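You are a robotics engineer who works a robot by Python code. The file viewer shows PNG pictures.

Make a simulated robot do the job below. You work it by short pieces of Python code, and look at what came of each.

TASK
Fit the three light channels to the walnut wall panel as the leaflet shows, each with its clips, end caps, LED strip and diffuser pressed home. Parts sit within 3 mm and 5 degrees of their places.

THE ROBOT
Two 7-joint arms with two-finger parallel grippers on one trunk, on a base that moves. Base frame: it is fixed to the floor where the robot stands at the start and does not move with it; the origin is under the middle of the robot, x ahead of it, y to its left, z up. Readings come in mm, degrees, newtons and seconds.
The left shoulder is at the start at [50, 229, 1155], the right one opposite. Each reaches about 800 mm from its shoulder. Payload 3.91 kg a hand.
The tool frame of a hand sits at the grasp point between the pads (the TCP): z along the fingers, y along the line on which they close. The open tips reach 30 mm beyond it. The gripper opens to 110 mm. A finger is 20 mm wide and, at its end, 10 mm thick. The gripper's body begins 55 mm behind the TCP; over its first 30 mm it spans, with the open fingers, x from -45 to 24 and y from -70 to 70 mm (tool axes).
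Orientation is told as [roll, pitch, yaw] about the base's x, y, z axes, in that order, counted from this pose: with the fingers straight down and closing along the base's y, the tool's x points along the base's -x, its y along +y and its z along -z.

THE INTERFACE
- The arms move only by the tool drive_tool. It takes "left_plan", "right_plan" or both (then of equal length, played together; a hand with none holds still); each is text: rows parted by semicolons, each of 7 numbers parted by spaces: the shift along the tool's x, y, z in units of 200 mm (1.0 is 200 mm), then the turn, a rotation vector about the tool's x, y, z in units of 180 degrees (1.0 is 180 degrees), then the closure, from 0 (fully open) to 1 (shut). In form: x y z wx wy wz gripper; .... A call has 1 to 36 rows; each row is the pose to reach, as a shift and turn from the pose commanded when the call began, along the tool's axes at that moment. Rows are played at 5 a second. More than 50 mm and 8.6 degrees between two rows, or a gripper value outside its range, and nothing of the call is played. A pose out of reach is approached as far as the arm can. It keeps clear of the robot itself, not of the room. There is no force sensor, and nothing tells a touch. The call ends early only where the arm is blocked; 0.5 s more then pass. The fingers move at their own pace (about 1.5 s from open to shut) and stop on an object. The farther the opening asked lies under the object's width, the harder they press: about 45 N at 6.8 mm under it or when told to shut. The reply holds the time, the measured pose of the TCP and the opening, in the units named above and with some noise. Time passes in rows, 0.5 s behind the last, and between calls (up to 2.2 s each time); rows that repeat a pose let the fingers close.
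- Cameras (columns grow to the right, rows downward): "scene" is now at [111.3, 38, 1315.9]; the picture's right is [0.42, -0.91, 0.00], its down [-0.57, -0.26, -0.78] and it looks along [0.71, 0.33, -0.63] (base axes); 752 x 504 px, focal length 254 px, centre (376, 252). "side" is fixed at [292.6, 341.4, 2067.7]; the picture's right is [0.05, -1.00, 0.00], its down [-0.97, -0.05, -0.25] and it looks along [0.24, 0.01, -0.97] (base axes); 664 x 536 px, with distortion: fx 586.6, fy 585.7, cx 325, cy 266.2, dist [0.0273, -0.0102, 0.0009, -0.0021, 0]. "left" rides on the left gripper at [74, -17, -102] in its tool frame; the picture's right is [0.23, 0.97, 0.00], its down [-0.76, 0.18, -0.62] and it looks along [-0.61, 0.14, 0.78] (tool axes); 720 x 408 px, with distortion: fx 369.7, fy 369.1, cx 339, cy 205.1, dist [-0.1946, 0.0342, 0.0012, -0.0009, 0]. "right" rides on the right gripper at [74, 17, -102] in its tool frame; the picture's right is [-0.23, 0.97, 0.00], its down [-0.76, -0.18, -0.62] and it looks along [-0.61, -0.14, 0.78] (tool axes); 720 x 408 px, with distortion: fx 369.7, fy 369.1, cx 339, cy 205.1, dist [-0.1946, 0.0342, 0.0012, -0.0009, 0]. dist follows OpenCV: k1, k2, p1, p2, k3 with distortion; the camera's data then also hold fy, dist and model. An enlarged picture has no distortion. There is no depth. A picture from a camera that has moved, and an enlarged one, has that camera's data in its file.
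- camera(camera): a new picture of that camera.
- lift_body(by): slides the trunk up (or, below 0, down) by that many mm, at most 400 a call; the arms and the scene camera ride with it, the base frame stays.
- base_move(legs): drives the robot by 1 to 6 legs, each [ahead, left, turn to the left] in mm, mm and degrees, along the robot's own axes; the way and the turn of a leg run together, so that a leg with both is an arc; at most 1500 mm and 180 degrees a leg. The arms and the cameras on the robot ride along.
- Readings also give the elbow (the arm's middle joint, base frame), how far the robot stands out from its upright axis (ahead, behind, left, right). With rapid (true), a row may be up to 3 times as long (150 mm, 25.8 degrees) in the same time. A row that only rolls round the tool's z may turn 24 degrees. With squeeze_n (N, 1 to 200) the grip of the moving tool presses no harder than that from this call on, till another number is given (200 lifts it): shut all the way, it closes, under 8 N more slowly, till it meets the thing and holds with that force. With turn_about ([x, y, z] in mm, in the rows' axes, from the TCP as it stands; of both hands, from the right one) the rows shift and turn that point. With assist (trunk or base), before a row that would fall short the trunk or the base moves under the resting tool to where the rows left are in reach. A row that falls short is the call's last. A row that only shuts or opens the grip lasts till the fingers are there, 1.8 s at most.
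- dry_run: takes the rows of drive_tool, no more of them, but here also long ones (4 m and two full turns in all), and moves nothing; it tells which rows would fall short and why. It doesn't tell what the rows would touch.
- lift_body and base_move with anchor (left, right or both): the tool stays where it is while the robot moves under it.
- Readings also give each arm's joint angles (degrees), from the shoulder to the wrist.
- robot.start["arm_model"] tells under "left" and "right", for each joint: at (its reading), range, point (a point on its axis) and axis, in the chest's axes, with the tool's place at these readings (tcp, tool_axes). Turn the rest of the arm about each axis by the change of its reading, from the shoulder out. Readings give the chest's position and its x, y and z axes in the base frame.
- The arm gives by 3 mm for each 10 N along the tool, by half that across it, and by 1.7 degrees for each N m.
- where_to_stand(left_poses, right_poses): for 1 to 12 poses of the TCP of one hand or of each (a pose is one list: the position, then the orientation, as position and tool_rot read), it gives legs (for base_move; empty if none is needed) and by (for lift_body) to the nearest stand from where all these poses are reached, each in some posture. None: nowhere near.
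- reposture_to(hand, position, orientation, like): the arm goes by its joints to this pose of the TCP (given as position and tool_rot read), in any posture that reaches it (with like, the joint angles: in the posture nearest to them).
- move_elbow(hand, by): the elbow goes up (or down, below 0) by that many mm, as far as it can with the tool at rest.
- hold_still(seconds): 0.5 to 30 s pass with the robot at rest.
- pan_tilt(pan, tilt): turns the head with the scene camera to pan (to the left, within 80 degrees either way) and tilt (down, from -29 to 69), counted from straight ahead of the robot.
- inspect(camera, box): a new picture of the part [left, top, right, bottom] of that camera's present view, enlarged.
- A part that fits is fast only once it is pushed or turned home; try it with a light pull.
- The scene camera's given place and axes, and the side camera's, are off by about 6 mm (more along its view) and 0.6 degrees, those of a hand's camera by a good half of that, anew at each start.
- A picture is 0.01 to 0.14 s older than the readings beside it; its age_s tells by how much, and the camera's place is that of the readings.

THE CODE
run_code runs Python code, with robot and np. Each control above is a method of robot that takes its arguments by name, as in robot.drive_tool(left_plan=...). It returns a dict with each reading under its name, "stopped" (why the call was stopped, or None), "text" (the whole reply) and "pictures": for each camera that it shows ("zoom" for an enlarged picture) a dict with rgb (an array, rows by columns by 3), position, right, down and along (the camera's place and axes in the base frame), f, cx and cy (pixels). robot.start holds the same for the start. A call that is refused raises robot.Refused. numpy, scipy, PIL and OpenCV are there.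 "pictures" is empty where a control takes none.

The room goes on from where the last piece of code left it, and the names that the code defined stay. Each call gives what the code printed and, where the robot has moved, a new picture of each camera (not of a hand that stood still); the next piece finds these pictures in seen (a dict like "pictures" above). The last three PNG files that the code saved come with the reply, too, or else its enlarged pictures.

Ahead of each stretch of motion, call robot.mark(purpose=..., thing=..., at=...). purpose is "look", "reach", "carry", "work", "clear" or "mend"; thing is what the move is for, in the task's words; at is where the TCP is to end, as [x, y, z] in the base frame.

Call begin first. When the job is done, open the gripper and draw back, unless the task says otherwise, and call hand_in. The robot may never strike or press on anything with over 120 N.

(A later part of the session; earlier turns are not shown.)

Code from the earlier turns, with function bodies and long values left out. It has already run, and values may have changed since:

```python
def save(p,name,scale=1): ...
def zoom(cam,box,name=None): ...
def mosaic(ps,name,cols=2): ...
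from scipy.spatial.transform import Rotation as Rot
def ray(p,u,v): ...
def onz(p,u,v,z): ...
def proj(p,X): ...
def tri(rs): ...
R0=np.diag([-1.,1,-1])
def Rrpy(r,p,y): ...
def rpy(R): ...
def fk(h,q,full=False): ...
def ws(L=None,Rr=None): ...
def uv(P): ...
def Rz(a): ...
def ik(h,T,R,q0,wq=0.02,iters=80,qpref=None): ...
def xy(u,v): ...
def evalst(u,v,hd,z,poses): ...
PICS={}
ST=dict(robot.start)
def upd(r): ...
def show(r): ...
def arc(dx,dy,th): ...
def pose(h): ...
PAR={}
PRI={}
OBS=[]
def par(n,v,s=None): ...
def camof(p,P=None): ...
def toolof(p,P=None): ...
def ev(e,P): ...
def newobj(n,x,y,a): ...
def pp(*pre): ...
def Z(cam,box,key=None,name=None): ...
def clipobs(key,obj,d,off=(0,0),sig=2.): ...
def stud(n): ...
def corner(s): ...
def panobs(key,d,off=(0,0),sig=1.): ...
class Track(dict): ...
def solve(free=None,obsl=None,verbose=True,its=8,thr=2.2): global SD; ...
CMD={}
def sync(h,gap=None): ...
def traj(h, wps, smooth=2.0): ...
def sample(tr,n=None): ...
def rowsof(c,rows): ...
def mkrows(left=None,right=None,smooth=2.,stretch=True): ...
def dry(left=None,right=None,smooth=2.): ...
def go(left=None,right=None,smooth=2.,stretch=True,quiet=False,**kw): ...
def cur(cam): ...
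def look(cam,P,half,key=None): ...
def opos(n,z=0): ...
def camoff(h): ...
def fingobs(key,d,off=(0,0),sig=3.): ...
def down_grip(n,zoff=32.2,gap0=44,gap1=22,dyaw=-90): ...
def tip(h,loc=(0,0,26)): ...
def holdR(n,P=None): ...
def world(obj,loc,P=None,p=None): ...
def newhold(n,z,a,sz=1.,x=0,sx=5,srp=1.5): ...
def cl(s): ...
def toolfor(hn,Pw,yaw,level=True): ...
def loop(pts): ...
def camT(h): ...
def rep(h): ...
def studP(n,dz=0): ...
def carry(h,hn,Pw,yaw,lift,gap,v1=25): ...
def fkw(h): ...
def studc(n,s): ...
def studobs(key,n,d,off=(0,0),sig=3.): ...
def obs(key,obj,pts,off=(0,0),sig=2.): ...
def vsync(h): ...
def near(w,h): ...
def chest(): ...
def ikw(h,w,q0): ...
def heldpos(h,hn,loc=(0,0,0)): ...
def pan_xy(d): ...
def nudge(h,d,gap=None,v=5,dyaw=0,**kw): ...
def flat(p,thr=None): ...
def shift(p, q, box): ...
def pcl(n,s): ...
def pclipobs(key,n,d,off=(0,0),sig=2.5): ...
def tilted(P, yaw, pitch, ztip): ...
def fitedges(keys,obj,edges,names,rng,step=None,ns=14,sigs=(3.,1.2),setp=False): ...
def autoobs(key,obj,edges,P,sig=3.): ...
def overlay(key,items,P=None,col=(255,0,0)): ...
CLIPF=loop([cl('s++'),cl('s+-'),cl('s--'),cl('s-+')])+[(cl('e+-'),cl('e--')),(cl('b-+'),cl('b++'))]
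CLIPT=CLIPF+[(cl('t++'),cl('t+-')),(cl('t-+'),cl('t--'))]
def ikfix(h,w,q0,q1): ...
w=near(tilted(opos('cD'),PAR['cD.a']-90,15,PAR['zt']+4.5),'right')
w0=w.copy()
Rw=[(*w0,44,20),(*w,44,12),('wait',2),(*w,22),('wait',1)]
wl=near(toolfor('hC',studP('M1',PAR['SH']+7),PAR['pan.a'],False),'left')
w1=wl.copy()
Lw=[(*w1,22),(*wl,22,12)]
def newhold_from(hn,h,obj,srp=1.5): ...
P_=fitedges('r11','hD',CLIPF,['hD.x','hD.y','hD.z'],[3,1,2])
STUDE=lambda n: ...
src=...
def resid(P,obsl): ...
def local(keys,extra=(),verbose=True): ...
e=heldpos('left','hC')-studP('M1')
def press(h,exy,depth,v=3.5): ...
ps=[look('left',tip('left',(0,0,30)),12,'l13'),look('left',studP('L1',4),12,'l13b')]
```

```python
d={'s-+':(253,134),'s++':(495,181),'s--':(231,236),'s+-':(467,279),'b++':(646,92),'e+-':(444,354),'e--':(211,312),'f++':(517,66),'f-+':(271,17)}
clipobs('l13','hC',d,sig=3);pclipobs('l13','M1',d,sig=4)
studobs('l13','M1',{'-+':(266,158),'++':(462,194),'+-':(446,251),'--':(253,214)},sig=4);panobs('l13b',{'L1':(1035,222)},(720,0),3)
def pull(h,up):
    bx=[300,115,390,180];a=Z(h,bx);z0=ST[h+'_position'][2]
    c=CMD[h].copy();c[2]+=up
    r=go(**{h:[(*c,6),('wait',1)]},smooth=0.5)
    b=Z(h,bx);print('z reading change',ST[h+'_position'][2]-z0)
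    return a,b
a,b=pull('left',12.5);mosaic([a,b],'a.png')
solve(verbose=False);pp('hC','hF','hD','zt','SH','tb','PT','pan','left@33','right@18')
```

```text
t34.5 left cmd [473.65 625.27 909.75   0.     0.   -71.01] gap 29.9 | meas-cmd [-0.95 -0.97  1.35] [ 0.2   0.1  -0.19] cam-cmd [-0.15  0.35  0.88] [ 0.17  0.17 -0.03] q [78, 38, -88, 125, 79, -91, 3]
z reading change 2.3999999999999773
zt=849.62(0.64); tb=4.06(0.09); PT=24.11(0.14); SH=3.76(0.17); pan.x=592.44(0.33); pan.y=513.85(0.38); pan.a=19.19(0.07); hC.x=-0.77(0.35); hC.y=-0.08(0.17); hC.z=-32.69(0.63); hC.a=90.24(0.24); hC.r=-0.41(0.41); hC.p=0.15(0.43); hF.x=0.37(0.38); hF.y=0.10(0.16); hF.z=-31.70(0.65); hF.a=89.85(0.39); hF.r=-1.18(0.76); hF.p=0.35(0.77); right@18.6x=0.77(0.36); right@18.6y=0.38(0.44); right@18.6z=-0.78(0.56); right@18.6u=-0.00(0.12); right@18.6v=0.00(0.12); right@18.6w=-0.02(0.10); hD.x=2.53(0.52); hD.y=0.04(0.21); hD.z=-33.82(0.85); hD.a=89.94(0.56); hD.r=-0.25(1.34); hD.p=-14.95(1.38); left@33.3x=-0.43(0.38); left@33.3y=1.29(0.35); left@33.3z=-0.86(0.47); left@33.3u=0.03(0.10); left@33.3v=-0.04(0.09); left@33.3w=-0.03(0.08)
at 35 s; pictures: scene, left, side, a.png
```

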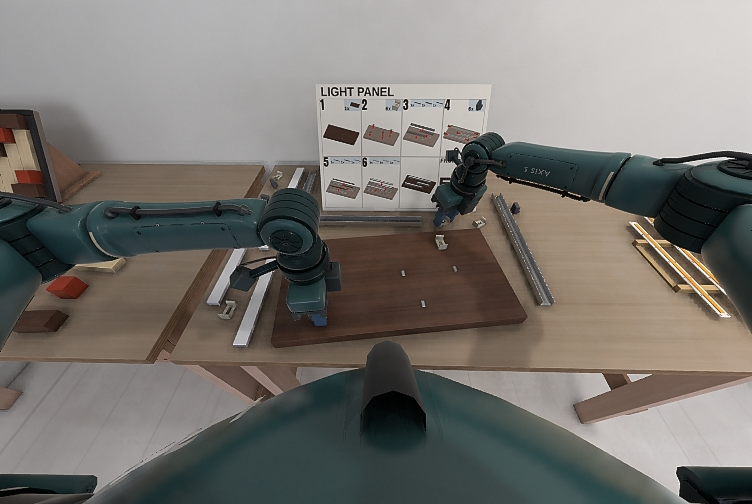

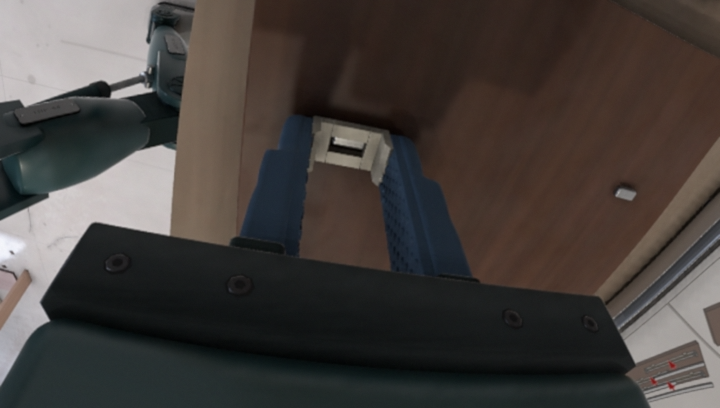

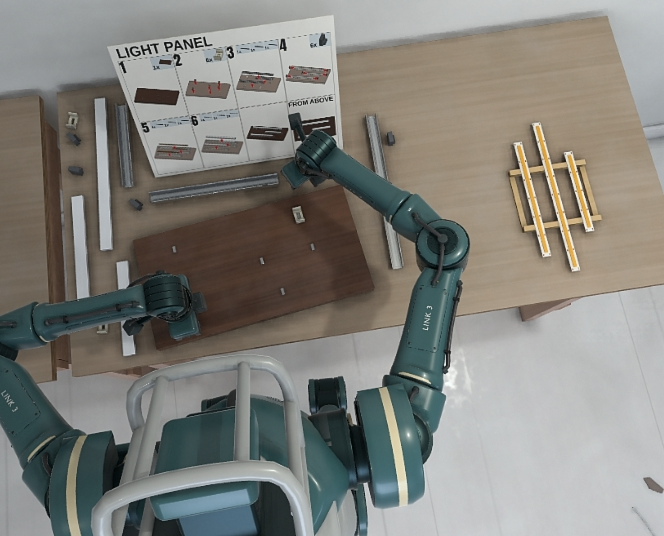

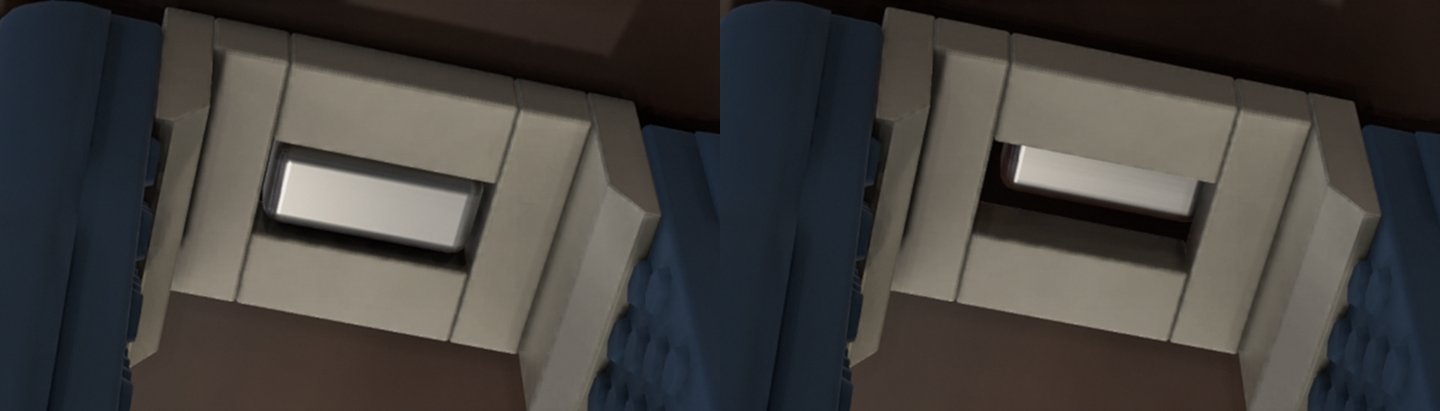

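```python
robot.mark(purpose='mend',thing='clip, pressed home again on its stud',at=[float(v) for v in toolfor('hC',studP('M1'),PAR['pan.a'],False)[:3]])
e=Rz(PAR['pan.a'])@np.array([-1.1,0,0])
r=press('left',e,4+12.5)
ps=[Z('left',[300,115,390,180]),look('left',studP('L1',4),12,'l14b')]
mosaic(ps,'a.png');print('err',pan_xy(heldpos('left','hC')-studP('M1')))
```

```text
t36.0 left cmd [474.69 625.63 893.25   0.     0.   -71.01] gap 29.9 | meas-cmd [-1.19 -0.33 13.85] [ 0.5   0.2  -0.19] cam-cmd [-1.37  0.59 12.32] [0.43 0.13 0.01] q [77, 38, -88, 125, 78, -91, 2]
err [-0.47  0.21  0.69]
at 36 s; pictures: scene, left, side, a.png
```

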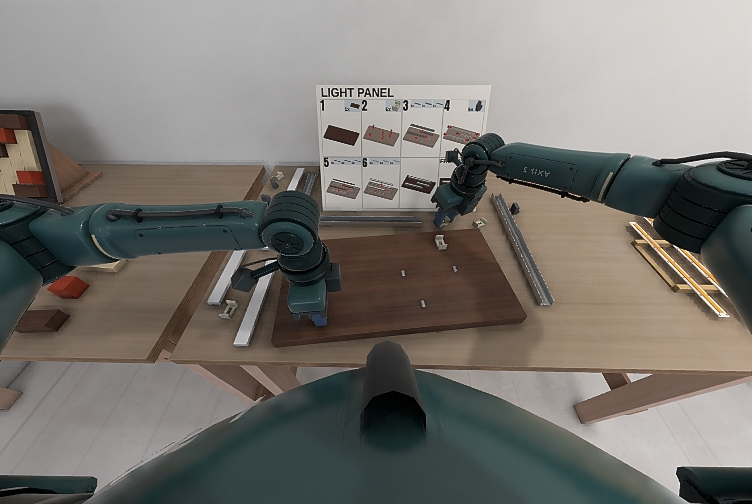

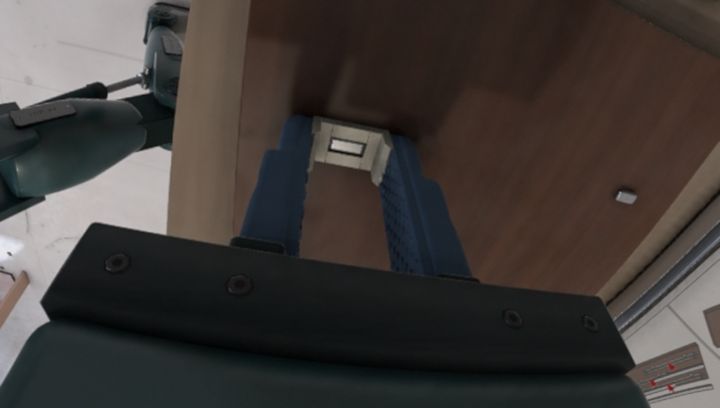

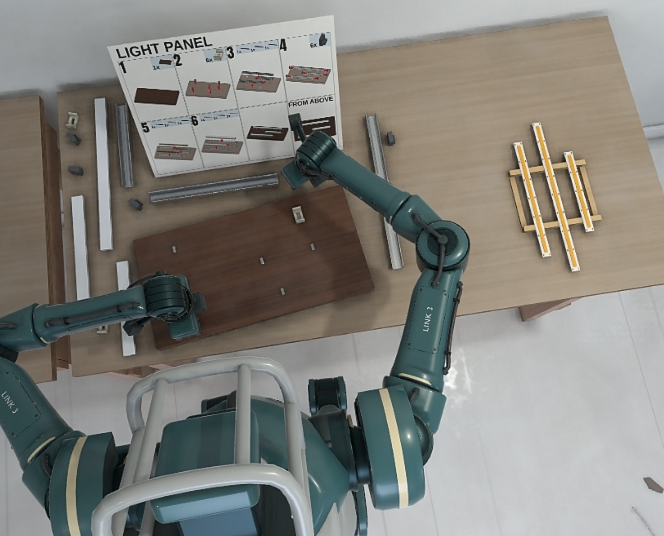

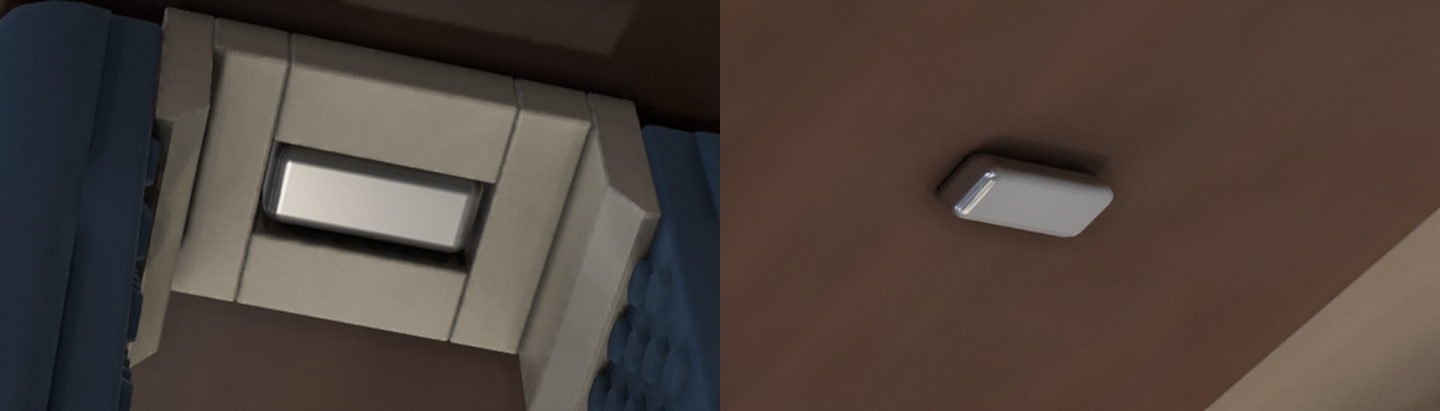

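```python
a,b=pull('left',907.6-CMD['left'][2]);mosaic([a,b],'a.png');print(shift(a,b,(300,165,450,240)))
```

```text
t36.9 left cmd [474.69 625.63 907.6    0.     0.   -71.01] gap 29.9 | meas-cmd [-0.99 -0.23 -0.4 ] [ 0.1   0.1  -0.19] cam-cmd [ 0.63  0.61 -0.41] [0.07 0.19 0.05] q [77, 38, -88, 125, 78, -91, 3]
z reading change 0.10000000000002274
[0.77 0.05 1.  ]
at 37 s; pictures: scene, side, a.png
```

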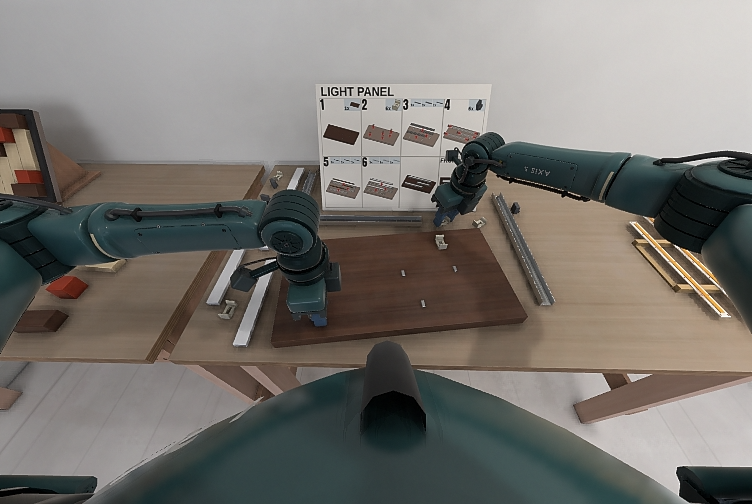

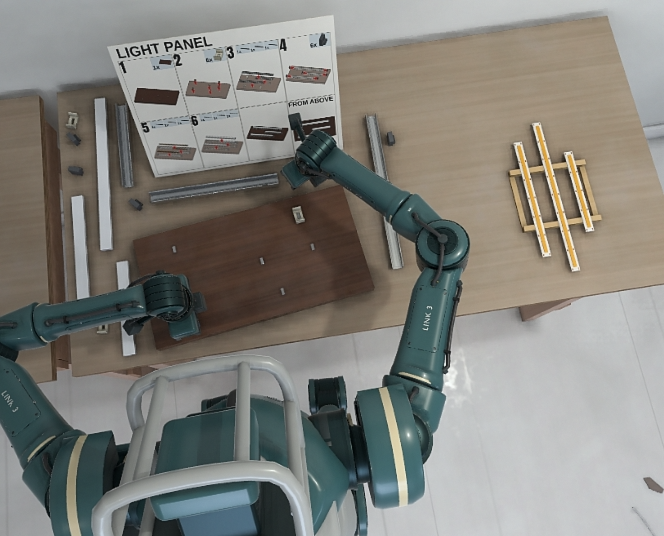

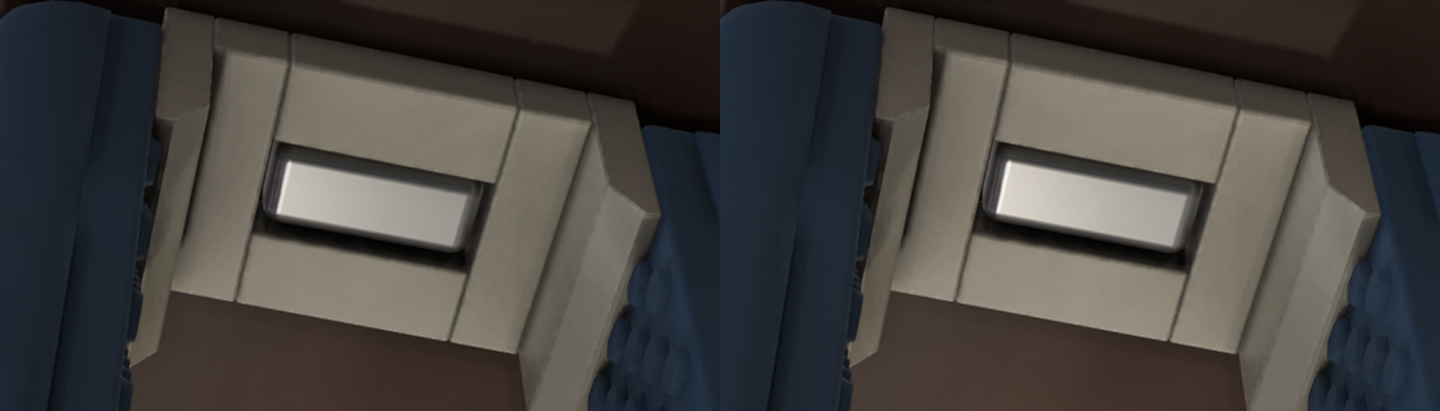

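```python
def leave(h,gap,up=30,dz=-1.5,wait=2):
    c=CMD[h].copy();c[2]+=dz
    return [(*c[:6],gap),('wait',wait),(c[0],c[1],c[2]+up,*c[3:6],gap,20)]
def carry(h,hn,Pw,yaw,lift,gap,v1=25,above=22,level=True):
    w=near(toolfor(hn,Pw,yaw,level),h);c=CMD[h]
    return [(c[0],c[1],c[2]+lift,*c[3:6],gap,v1),(w[0],w[1],max(w[2]+above,c[2]+lift),*w[3:6],gap),(*w,gap,12)]
PAR['hD.r']=0;PRI['hD.r']=(0,.5)
sync('right')
P=opos('cB',66);y=PAR['cB.a']-90
Lw=leave('left',44)+[(P[0],P[1],P[2]+22,0,0,y,44),(*P,0,0,y,44,15)]
Rw=carry('right','hD',studP('S2',PAR['SH']+6),PAR['pan.a'],62,22)
robot.mark(purpose='carry',thing='right clip to its stud; left hand to the next clip',at=[float(v) for v in Rw[-1][:3]])
r=go(Lw,Rw,smooth=1.5,stretch=False)
ps=[look('left',opos('cB',7),22,'l15'),look('right',tip('right',(0,0,30)),12,'r15'),look('right',studP('L2',7),20,'r15b'),look('right',studP('M2',4),12,'r15c')]
P_=fitedges('l15','cB',CLIPT,['cB.x','cB.y','cB.a'],[4,4,2]);autoobs('l15','cB',CLIPT,P_);ps[0]=overlay('l15',[('cB',CLIPT)],P_)
ps.append(overlay('r15',[('hD',CLIPF),('pan',STUDE('S2'))]));ps.append(look('right',studP('S1',4),12,'r15d'))
mosaic(ps,'a.png');print('err',pan_xy(heldpos('right','hD')-studP('S2')))
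```

```text
t40.2 left cmd [448.89 813.02 915.62   0.     0.   -82.16] gap 44.7 | meas-cmd [0.21 0.98 2.98] [ 0.2   0.2  -0.04] cam-cmd [1.   1.42 2.67] [0.09 0.27 0.29] q [76, 73, -84, 125, 82, -86, -43]
t40.2 right cmd [637.18 385.13 916.82  -0.    14.95 -70.75] gap 29.8 | meas-cmd [0.82 0.27 0.18] [0.1  0.05 0.05] cam-cmd [-1.65  0.79 -1.57] [ 0.05  0.13 -0.02] q [86, 48, -96, 104, -84, 71, -43]
fit cB {'cB.x': 0.95, 'cB.y': -0.48, 'cB.a': -0.36} score 35.2
err [0.91 0.02 9.95]
at 40 s; pictures: scene, right, left, side, a.png
```

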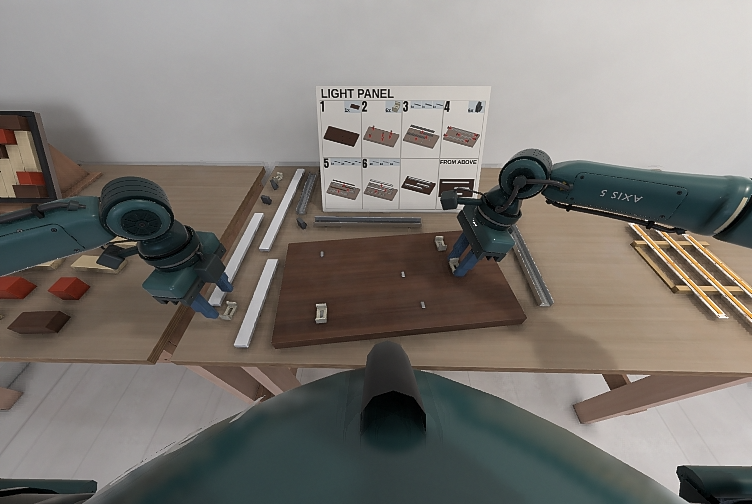

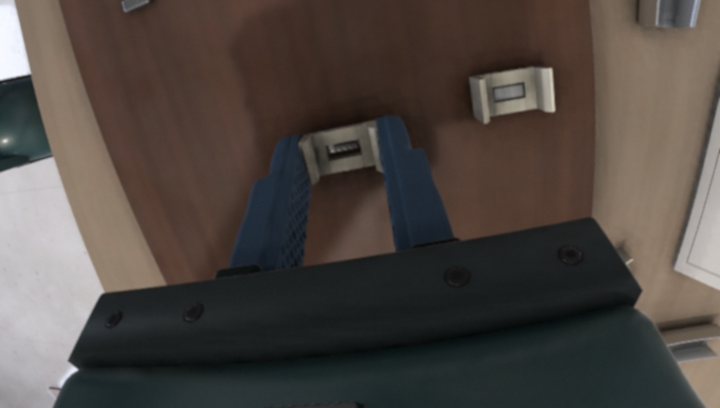

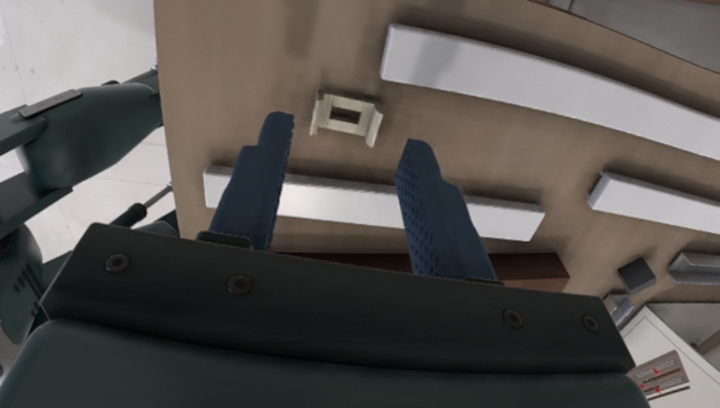

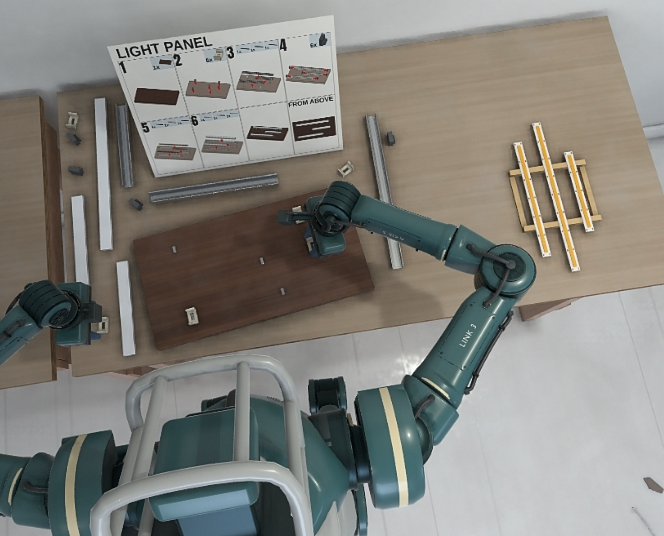

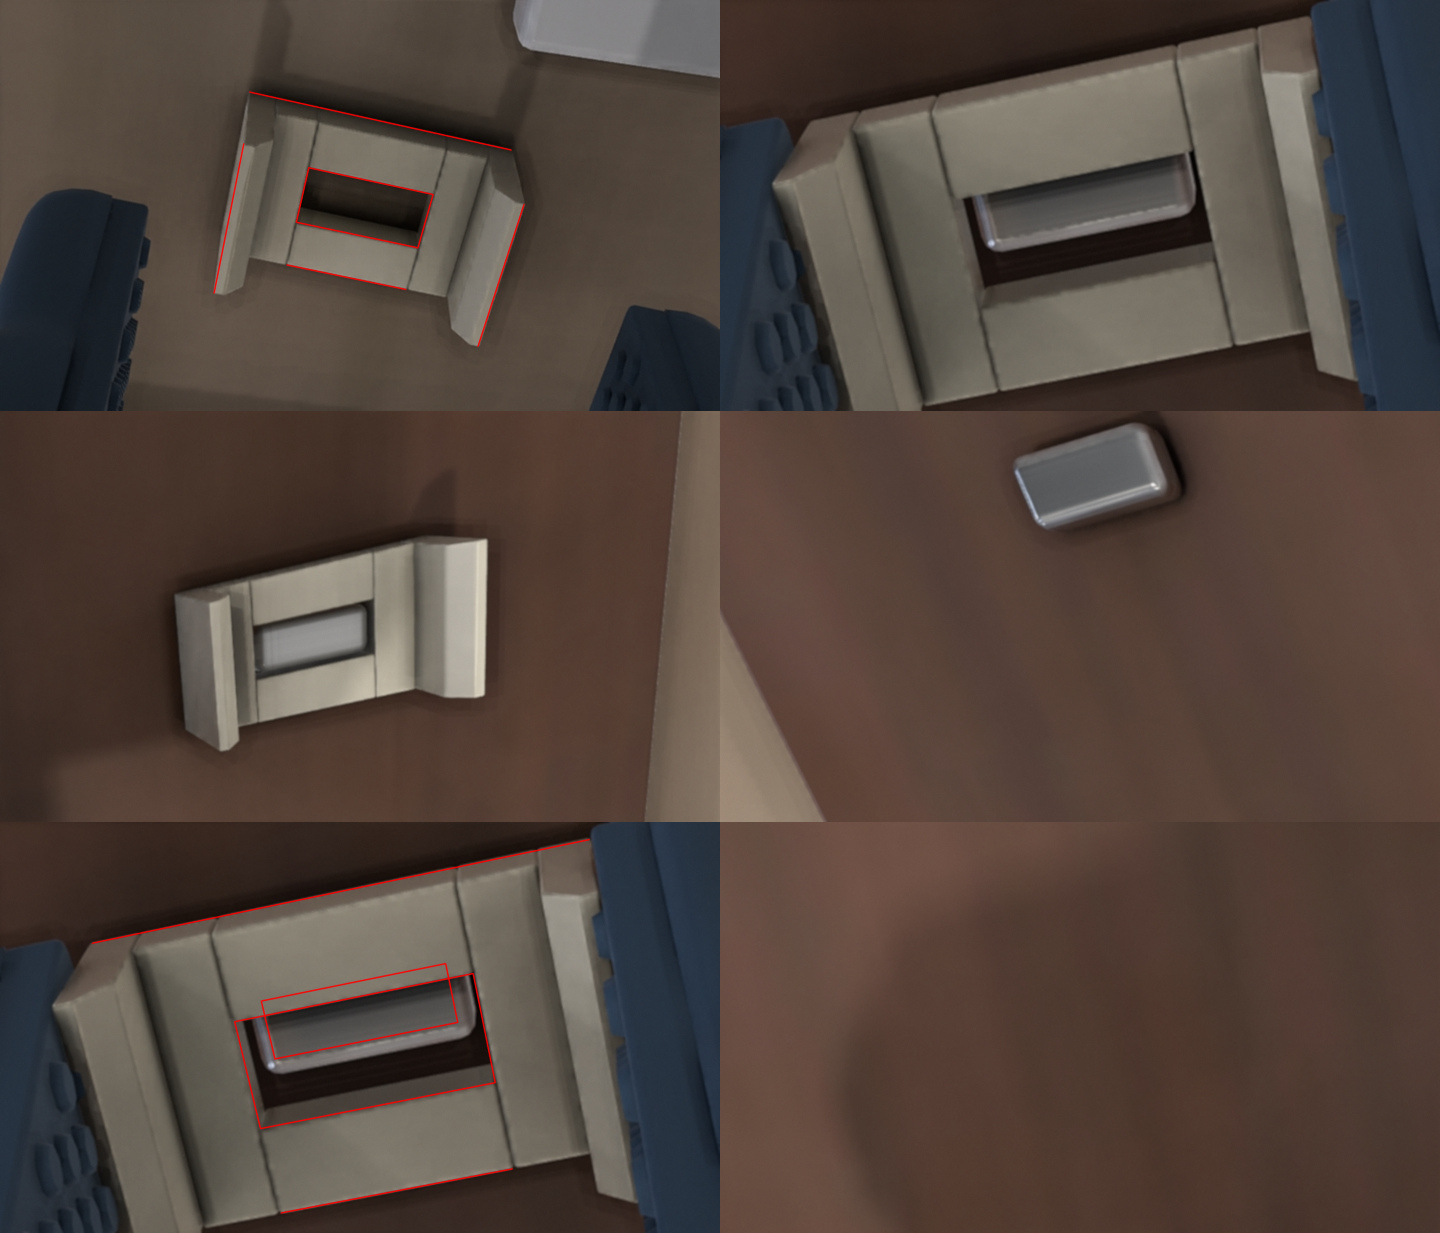

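```python
studobs('r15','S2',{'--':(998,236),'+-':(1178,201)},(720,0),3);panobs('r15c',{'M2':(1088,475)},(720,411),3)
pclipobs('r15b','L2',{'s++':(374,600),'s+-':(375,654),'s-+':(253,625),'s--':(257,680),'t++':(487,539),'t+-':(485,696),'t-+':(209,601),'t--':(222,751),'b-+':(175,595)},(0,411))
P_=fitedges('r15','hD',CLIPF,['hD.x','hD.y','hD.z'],[1,1,1]);autoobs('r15','hD',CLIPF,P_)
solve();pp('hD','right@40','left@40');e=heldpos('right','hD')-studP('S2');print('err',pan_xy(e))
robot.mark(purpose='work',thing='clip, pressed home on its stud',at=[float(v) for v in toolfor('hD',studP('S2'),PAR['pan.a'])[:3]])
c=CMD['right'].copy();SEAT=c[2]-e[2];print('seat cmd z',SEAT)
r=press('right',e,e[2]+10)
ps=[Z('right',[298,115,388,180],'r16'),look('right',studP('L2',7),20,'r16b')]
mosaic(ps,'a.png');print('err',pan_xy(heldpos('right','hD')-studP('S2')))
```

```text
fit hD {'hD.x': -0.42, 'hD.y': 0.09, 'hD.z': 0.74} score 36.2
rms 0.53 it 4
  big r3 hF ('-sa', 'sb', 'tb') [-5.02  1.35]
  big r4d cD ('-A', 'B', 'H') [-2.52 -4.64]
hD.x=2.39(0.41); hD.y=0.09(0.17); hD.z=-33.55(0.69); hD.a=89.93(0.29); hD.r=-0.04(0.48); hD.p=-14.94(1.19); left@40.2x=-0.66(0.43); left@40.2y=0.31(0.47); left@40.2z=-0.12(0.64); left@40.2u=0.00(0.10); left@40.2v=0.02(0.10); left@40.2w=0.02(0.10); right@40.2x=-0.12(0.35); right@40.2y=-0.19(0.33); right@40.2z=-0.70(0.45); right@40.2u=-0.00(0.10); right@40.2v=0.03(0.09); right@40.2w=0.01(0.08)
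err [0.73 0.01 9.45]
seat cmd z 907.3714872236535
t41.9 right cmd [636.5  384.88 897.37  -0.    14.95 -70.75] gap 29.8 | meas-cmd [ 0.7   0.82 10.03] [0.5  0.15 0.25] cam-cmd [-1.79 -0.29  9.04] [0.38 0.31 0.05] q [85, 48, -96, 104, -85, 70, -43]
err [0.47 0.75 0.56]
at 42 s; pictures: scene, right, side, a.png
```

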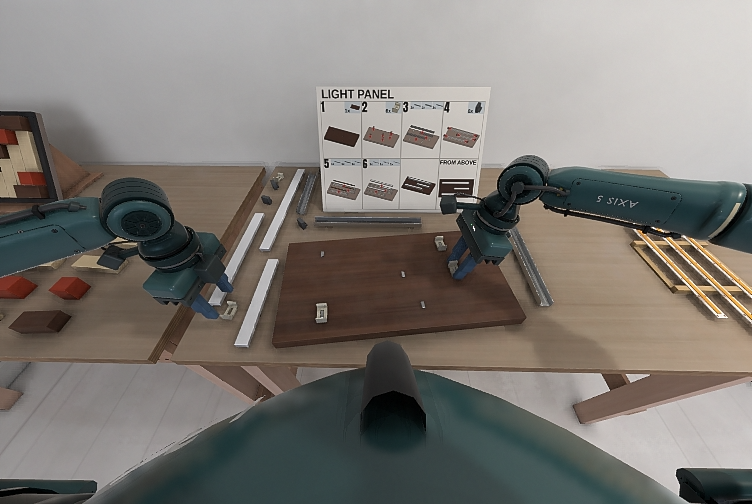

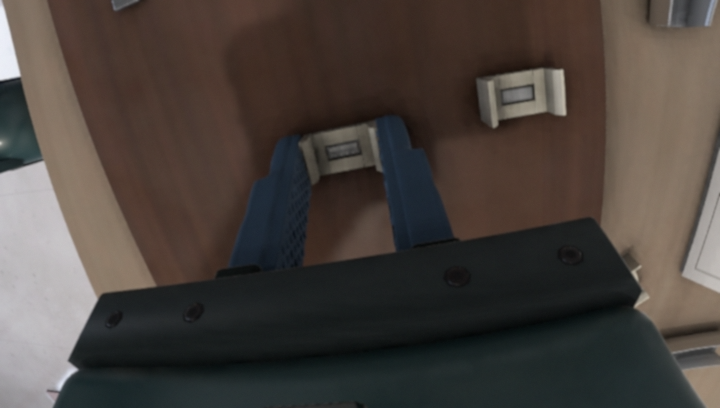

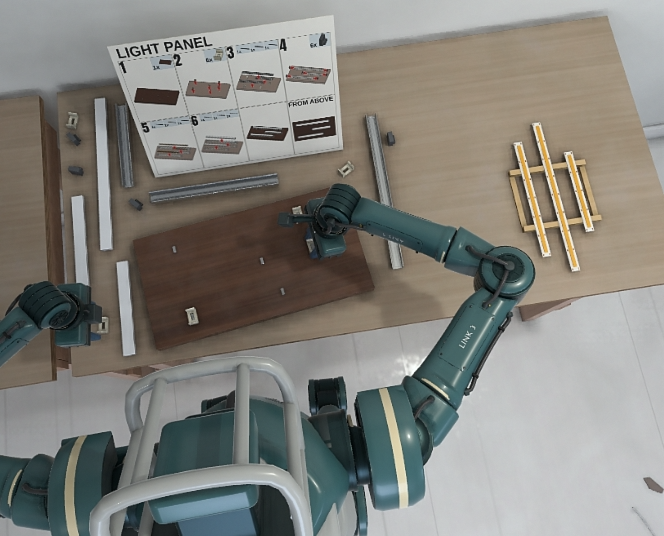

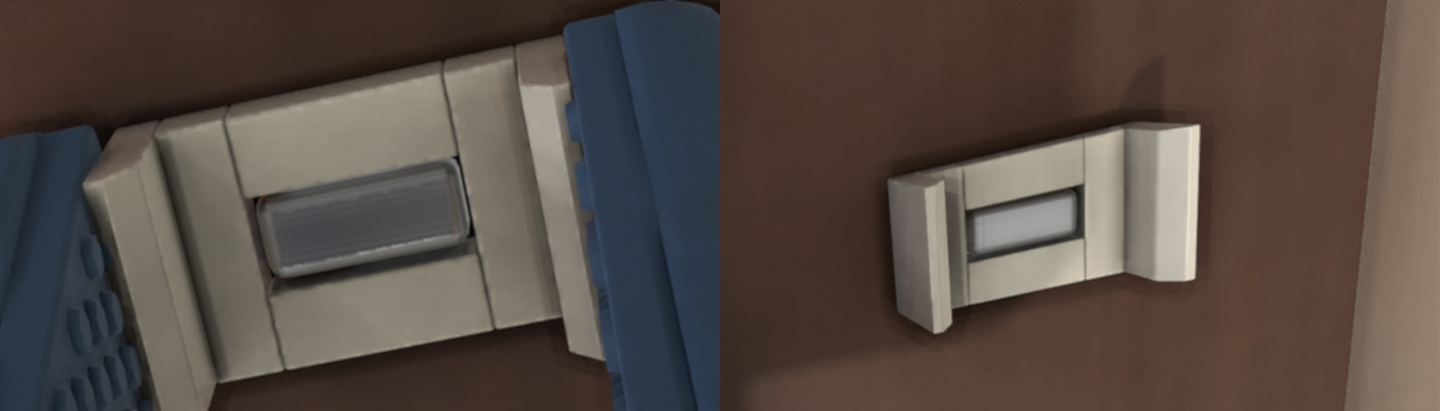

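```python
a,b=pull('right',SEAT+1.7-CMD['right'][2]);s=shift(a,b,(240,160,440,290));print(s)
assert np.hypot(s[0],s[1])<2.5
sync('left')
w=near(tilted(opos('cE'),PAR['cE.a']-90,15,PAR['zt']+42),'right')
Rw=leave('right',44)+[(w[0],w[1],w[2]+20,*w[3:],44),(*w,44,15)]
robot.mark(purpose='reach',thing='next clips',at=[float(v) for v in w[:3]])
r=go(down_grip('cB',32.2),Rw,smooth=1.5,stretch=False)
ps=[look('left',tip('left',(0,0,30)),18,'l17'),look('right',opos('cE',7),22,'r17')]
newhold_from('hB','left','cB',.7)
P_=fitedges('l17','hB',CLIPF,['hB.x','hB.y','hB.z'],[3,1,2]);autoobs('l17','hB',CLIPF,P_);ps[0]=overlay('l17',[('hB',CLIPF)],P_)
P_=fitedges('r17','cE',CLIPT,['cE.x','cE.y','cE.a'],[4,4,2]);autoobs('r17','cE',CLIPT,P_);ps[1]=overlay('r17',[('cE',CLIPT)],P_)
mosaic(ps+[a,b],'a.png')
```

```text
t42.9 right cmd [636.5  384.88 909.07  -0.    14.95 -70.75] gap 29.8 | meas-cmd [ 0.8   1.02 -1.57] [0.2  0.05 0.05] cam-cmd [-2.73  0.74 -2.88] [ 0.17  0.04 -0.16] q [85, 48, -96, 104, -85, 70, -43]
z reading change 0.10000000000002274
[0.17 0.01 1.  ]
t46.3 left cmd [449.1  812.94 881.91   0.     0.   -82.23] gap 29.7 | meas-cmd [-0.4  -3.34 -0.01] [-0.2  -0.2   0.03] cam-cmd [ 0.82 -2.86 -1.98] [-0.23 -0.15  0.27] q [72, 72, -86, 124, 78, -82, -42]
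t46.3 right cmd [ 817.78  323.3   920.69    0.     15.   -136.33] gap 44.5 | meas-cmd [ 0.82 -0.3   0.21] [-0.1  -0.1  -0.37] cam-cmd [-0.39 -0.04 -1.25] [-0.1  -0.11 -0.53] q [88, 40, -97, 70, -88, 67, -2]
fit hB {'hB.x': 0.8, 'hB.y': -0.13, 'hB.z': 0.77} score 29.1
fit cE {'cE.x': -1.26, 'cE.y': -0.49, 'cE.a': -0.03} score 37.9
at 46 s; pictures: scene, right, left, side, a.png
```

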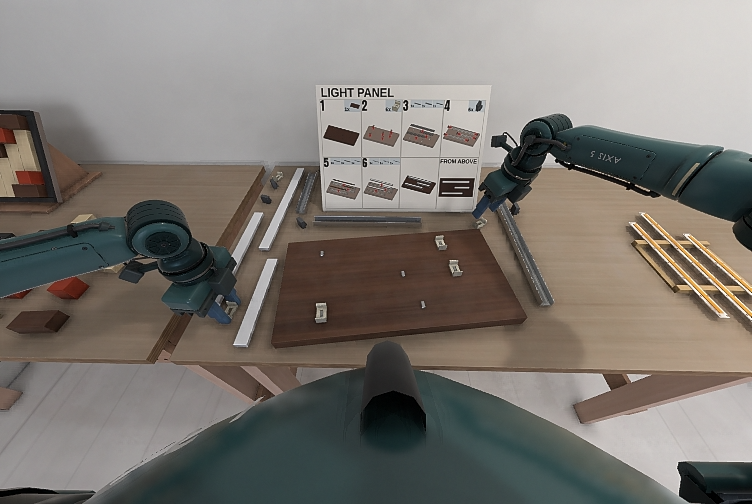

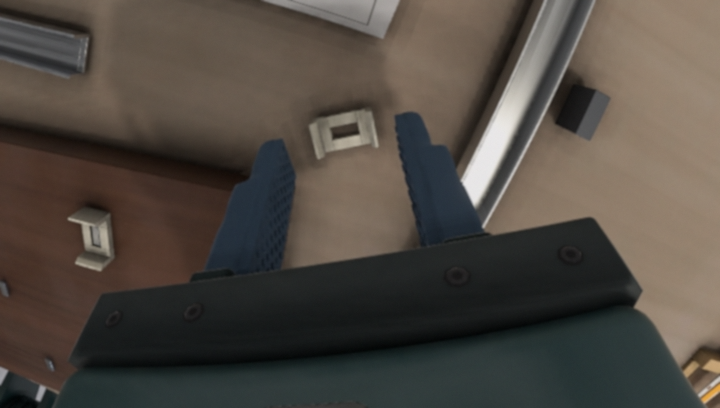

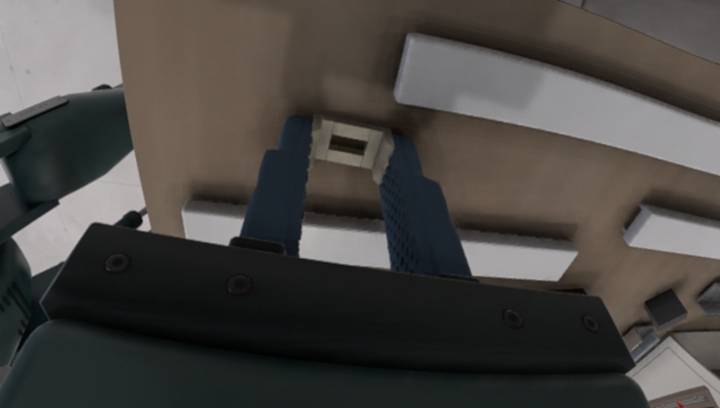

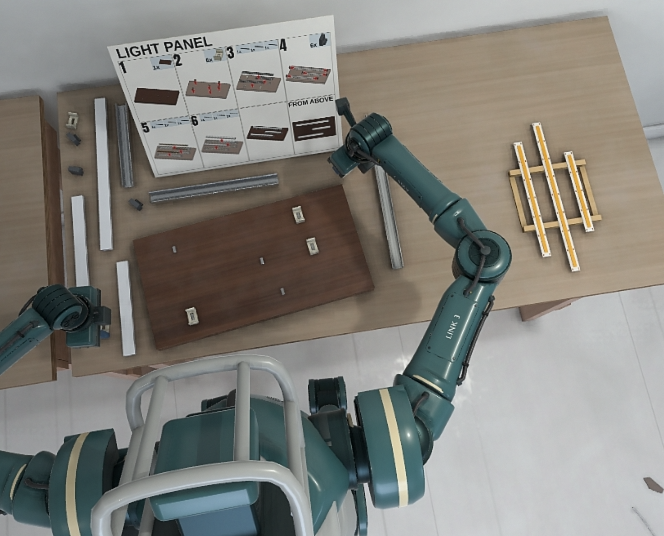

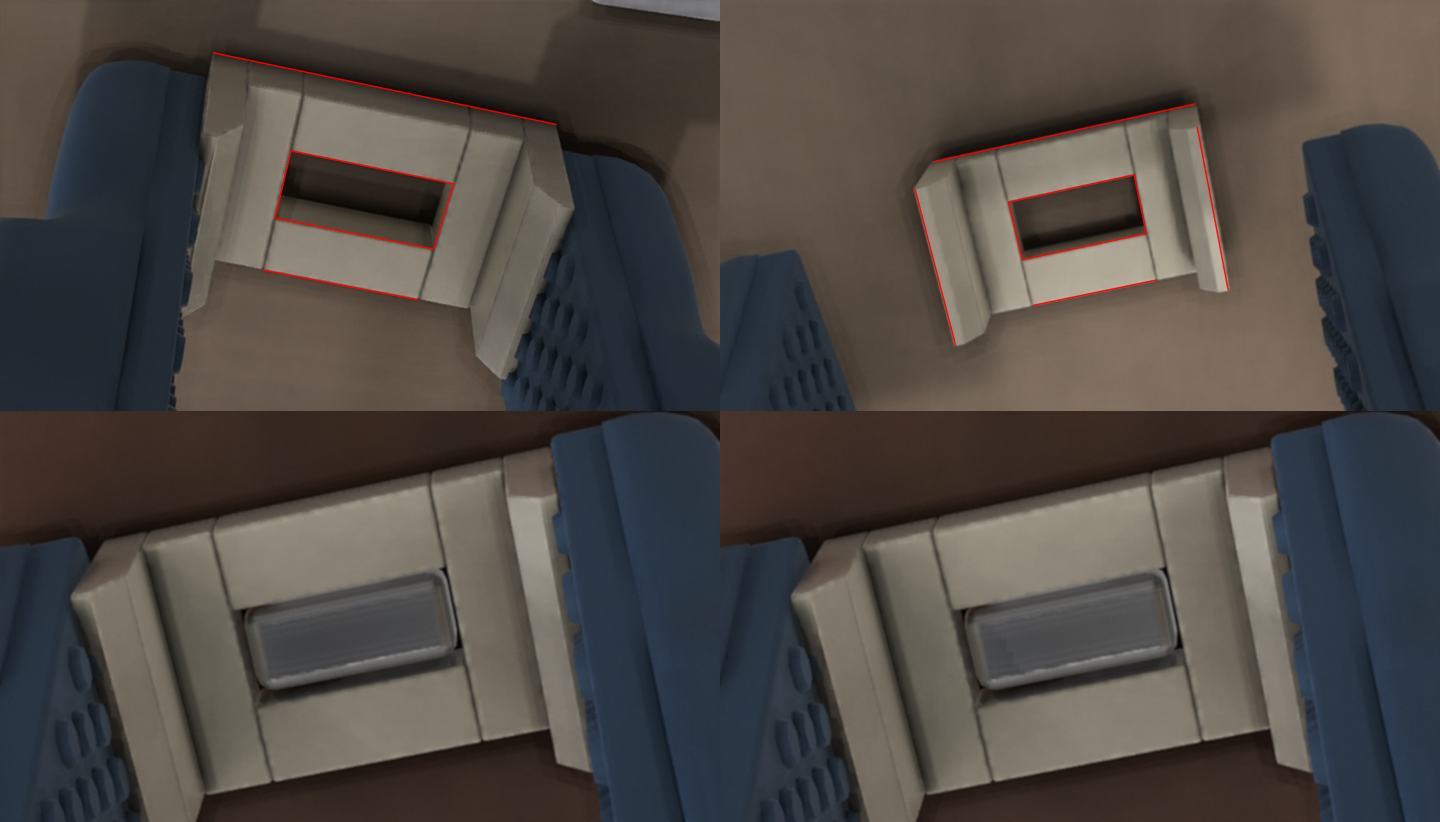

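```python
solve(verbose=False);pp('hB','right@46')
vsync('right')
c=CMD['left'];c[:3]+=[0,-2.5,-0.3];c[3:5]+=[-.1,-.1]
w=near(tilted(opos('cE'),PAR['cE.a']-90,15,PAR['zt']+5),'right');w0=w.copy();w0[2]+=20
Rw=[(*w0,44,20),(*w,44,12),('wait',2),(*w,22),('wait',1)]
def panP(a,b,z): return world('pan',(a,b,'PT'))+[0,0,z]
Lw=carry('left','hB',panP(75,153,PAR['SH']+6),PAR['pan.a'],60,22,level=False)
robot.mark(purpose='carry',thing='left clip to its stud; right hand grips its last clip',at=[float(v) for v in Lw[-1][:3]])
r=go(Lw,Rw,smooth=1.5,stretch=False)
ps=[look('left',tip('left',(0,0,30)),12,'l18'),look('right',tip('right',(0,0,30)),18,'r18'),look('left',studP('M1',7),20,'l18b')]
newhold_from('hE','right','cE',.7)
P_=fitedges('r18','hE',CLIPF,['hE.x','hE.y','hE.z'],[3,1,2]);autoobs('r18','hE',CLIPF,P_);ps[1]=overlay('r18',[('hE',CLIPF)],P_)
P_=fitedges('l18','hB',CLIPF,['hB.x','hB.y','hB.z'],[1,1,1]);autoobs('l18','hB',CLIPF,P_)
ps.append(overlay('l18',[('hB',CLIPF),('pan',STUDE('L1'))]))
mosaic(ps,'a.png');print('err',pan_xy(heldpos('left','hB')-studP('L1')))
```

```text
hB.x=-2.46(0.48); hB.y=-0.10(0.21); hB.z=-31.70(0.82); hB.a=90.00(0.54); hB.r=0.22(0.66); hB.p=0.19(0.67); right@46.3x=0.86(0.45); right@46.3y=0.34(0.42); right@46.3z=-0.15(0.67); right@46.3u=0.01(0.10); right@46.3v=-0.01(0.10); right@46.3w=0.00(0.10)
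t48.9 left cmd [613.98 680.61 915.23   0.     0.   -70.84] gap 29.7 | meas-cmd [ 1.12 -1.11  0.27] [-0.3   0.    0.04] cam-cmd [ 3.89 -1.02 -0.9 ] [-0.3  -0.09  0.34] q [80, 32, -85, 92, 82, -90, -24]
t48.9 right cmd [ 817.48  323.21  883.69    0.     15.   -136.36] gap 29.8 | meas-cmd [-0.98 -0.81  0.21] [0.2  0.5  0.36] cam-cmd [-3.07 -1.26 -1.64] [0.25 0.4  0.14] q [85, 40, -98, 69, -90, 63, -2]
fit hE {'hE.x': -0.94, 'hE.y': 0.12, 'hE.z': 1.26} score 30.6
fit hB {'hB.x': -0.27, 'hB.y': -0.06, 'hB.z': 0.53} score 35.5
err [0.51 1.53 9.99]
at 49 s; pictures: scene, right, left, side, a.png
```

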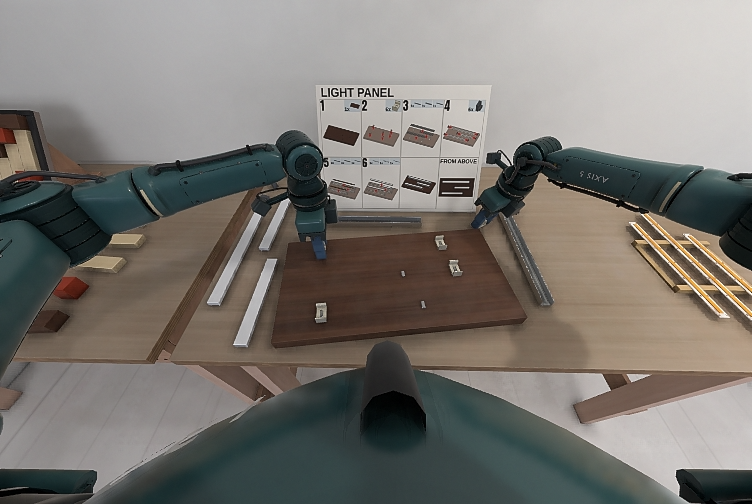

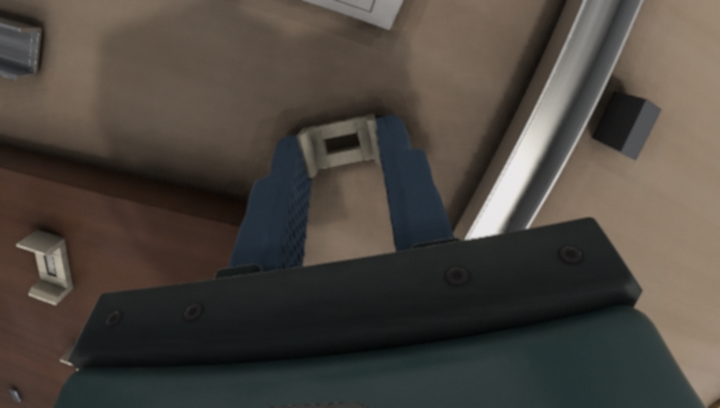

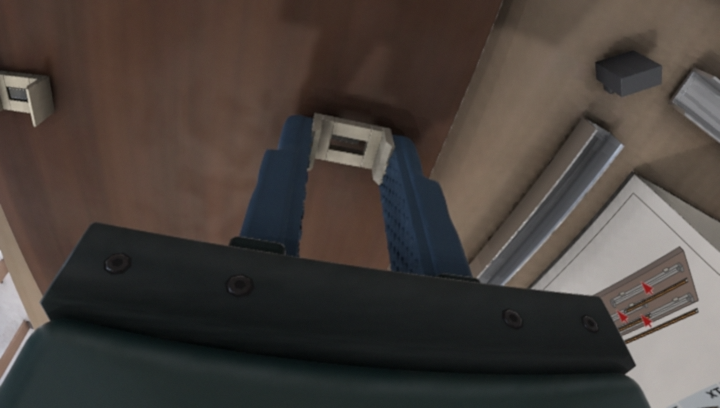

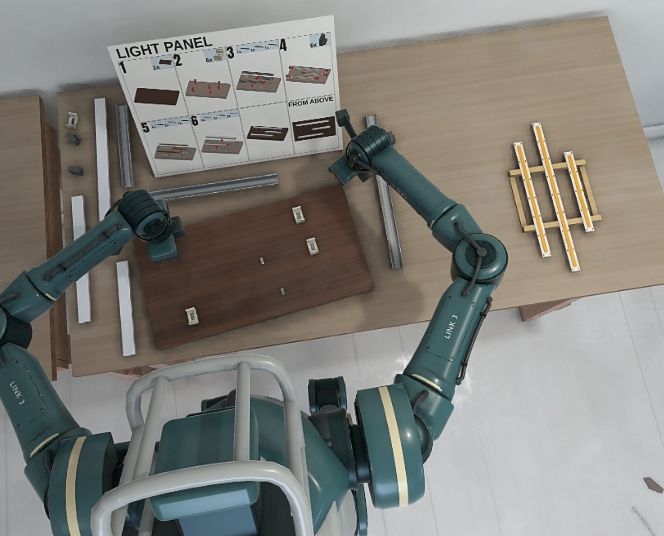

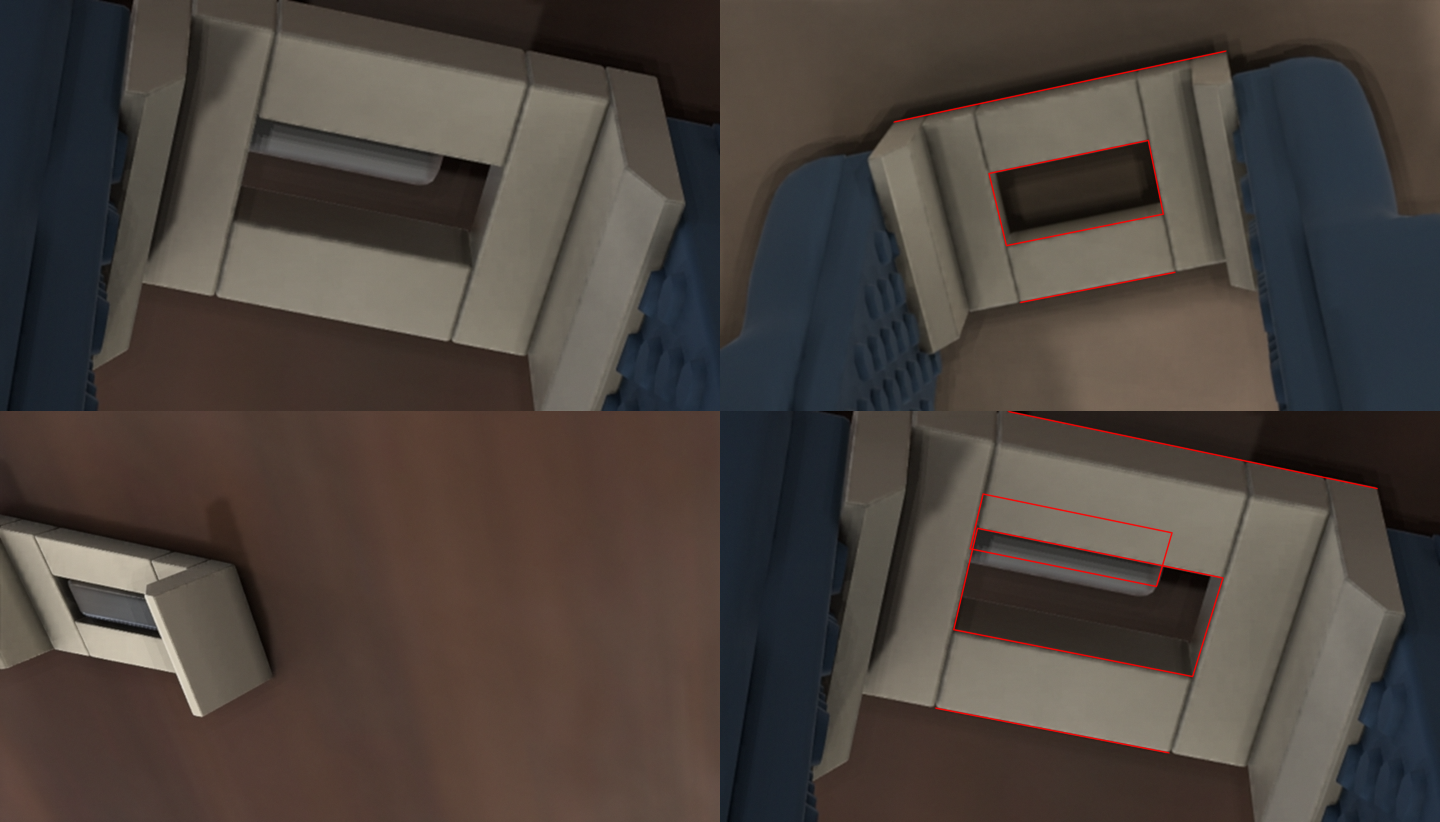

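```python
studobs('l18','L1',{'+-':(424,172)},sig=3)
pclipobs('l18b','M1',{'s-+':(55,576),'s--':(76,621),'e--':(88,654),'t++':(154,596),'t+-':(201,717),'b++':(235,565),'b+-':(273,676),'f-+':(49,526)},(0,411))
solve();pp('hB','hE','left@48');e=heldpos('left','hB')-studP('L1');print('err',pan_xy(e))
robot.mark(purpose='work',thing='clip, pressed home on its stud',at=[float(v) for v in toolfor('hB',studP('L1'),PAR['pan.a'])[:3]])
c=CMD['left'].copy();SEAT=c[2]-e[2];print('seat cmd z',SEAT)
r=press('left',e,e[2]+10)
ps=[Z('left',[300,115,390,180],'l19'),look('left',studP('M1',7),20,'l19b')]
mosaic(ps,'a.png');print('err',pan_xy(heldpos('left','hB')-studP('L1')))
```

```text
rms 0.53 it 4
  big r3 hF ('-sa', 'sb', 'tb') [-5.05  1.35]
  big r4d cD ('-A', 'B', 'H') [-2.56 -4.67]
  big l18b pan ('M1a-sa', 'M1b+B', 'PT+0') [11.08  1.9 ]
hB.x=-2.53(0.38); hB.y=-0.13(0.18); hB.z=-31.61(0.65); hB.a=90.00(0.37); hB.r=0.25(0.62); hB.p=0.18(0.61); hE.x=-0.17(0.49); hE.y=0.04(0.19); hE.z=-34.75(0.83); hE.a=89.99(0.48); hE.r=-0.23(0.68); hE.p=-15.49(0.69); left@48.9x=0.88(0.35); left@48.9y=-0.05(0.37); left@48.9z=-0.70(0.50); left@48.9u=0.02(0.10); left@48.9v=-0.07(0.09); left@48.9w=-0.00(0.08)
err [1.42 1.18 9.29]
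seat cmd z 905.9362439271981
t50.8 left cmd [613.02 679.03 895.94   0.     0.   -70.84] gap 29.7 | meas-cmd [ 0.38  0.07 11.86] [ 0.   -0.2   0.04] cam-cmd [ 1.24 -0.15 10.07] [ 0.07 -0.14  0.28] q [79, 32, -85, 92, 81, -89, -24]
err [-1.    1.58  2.28]
at 51 s; pictures: scene, left, side, a.png
```

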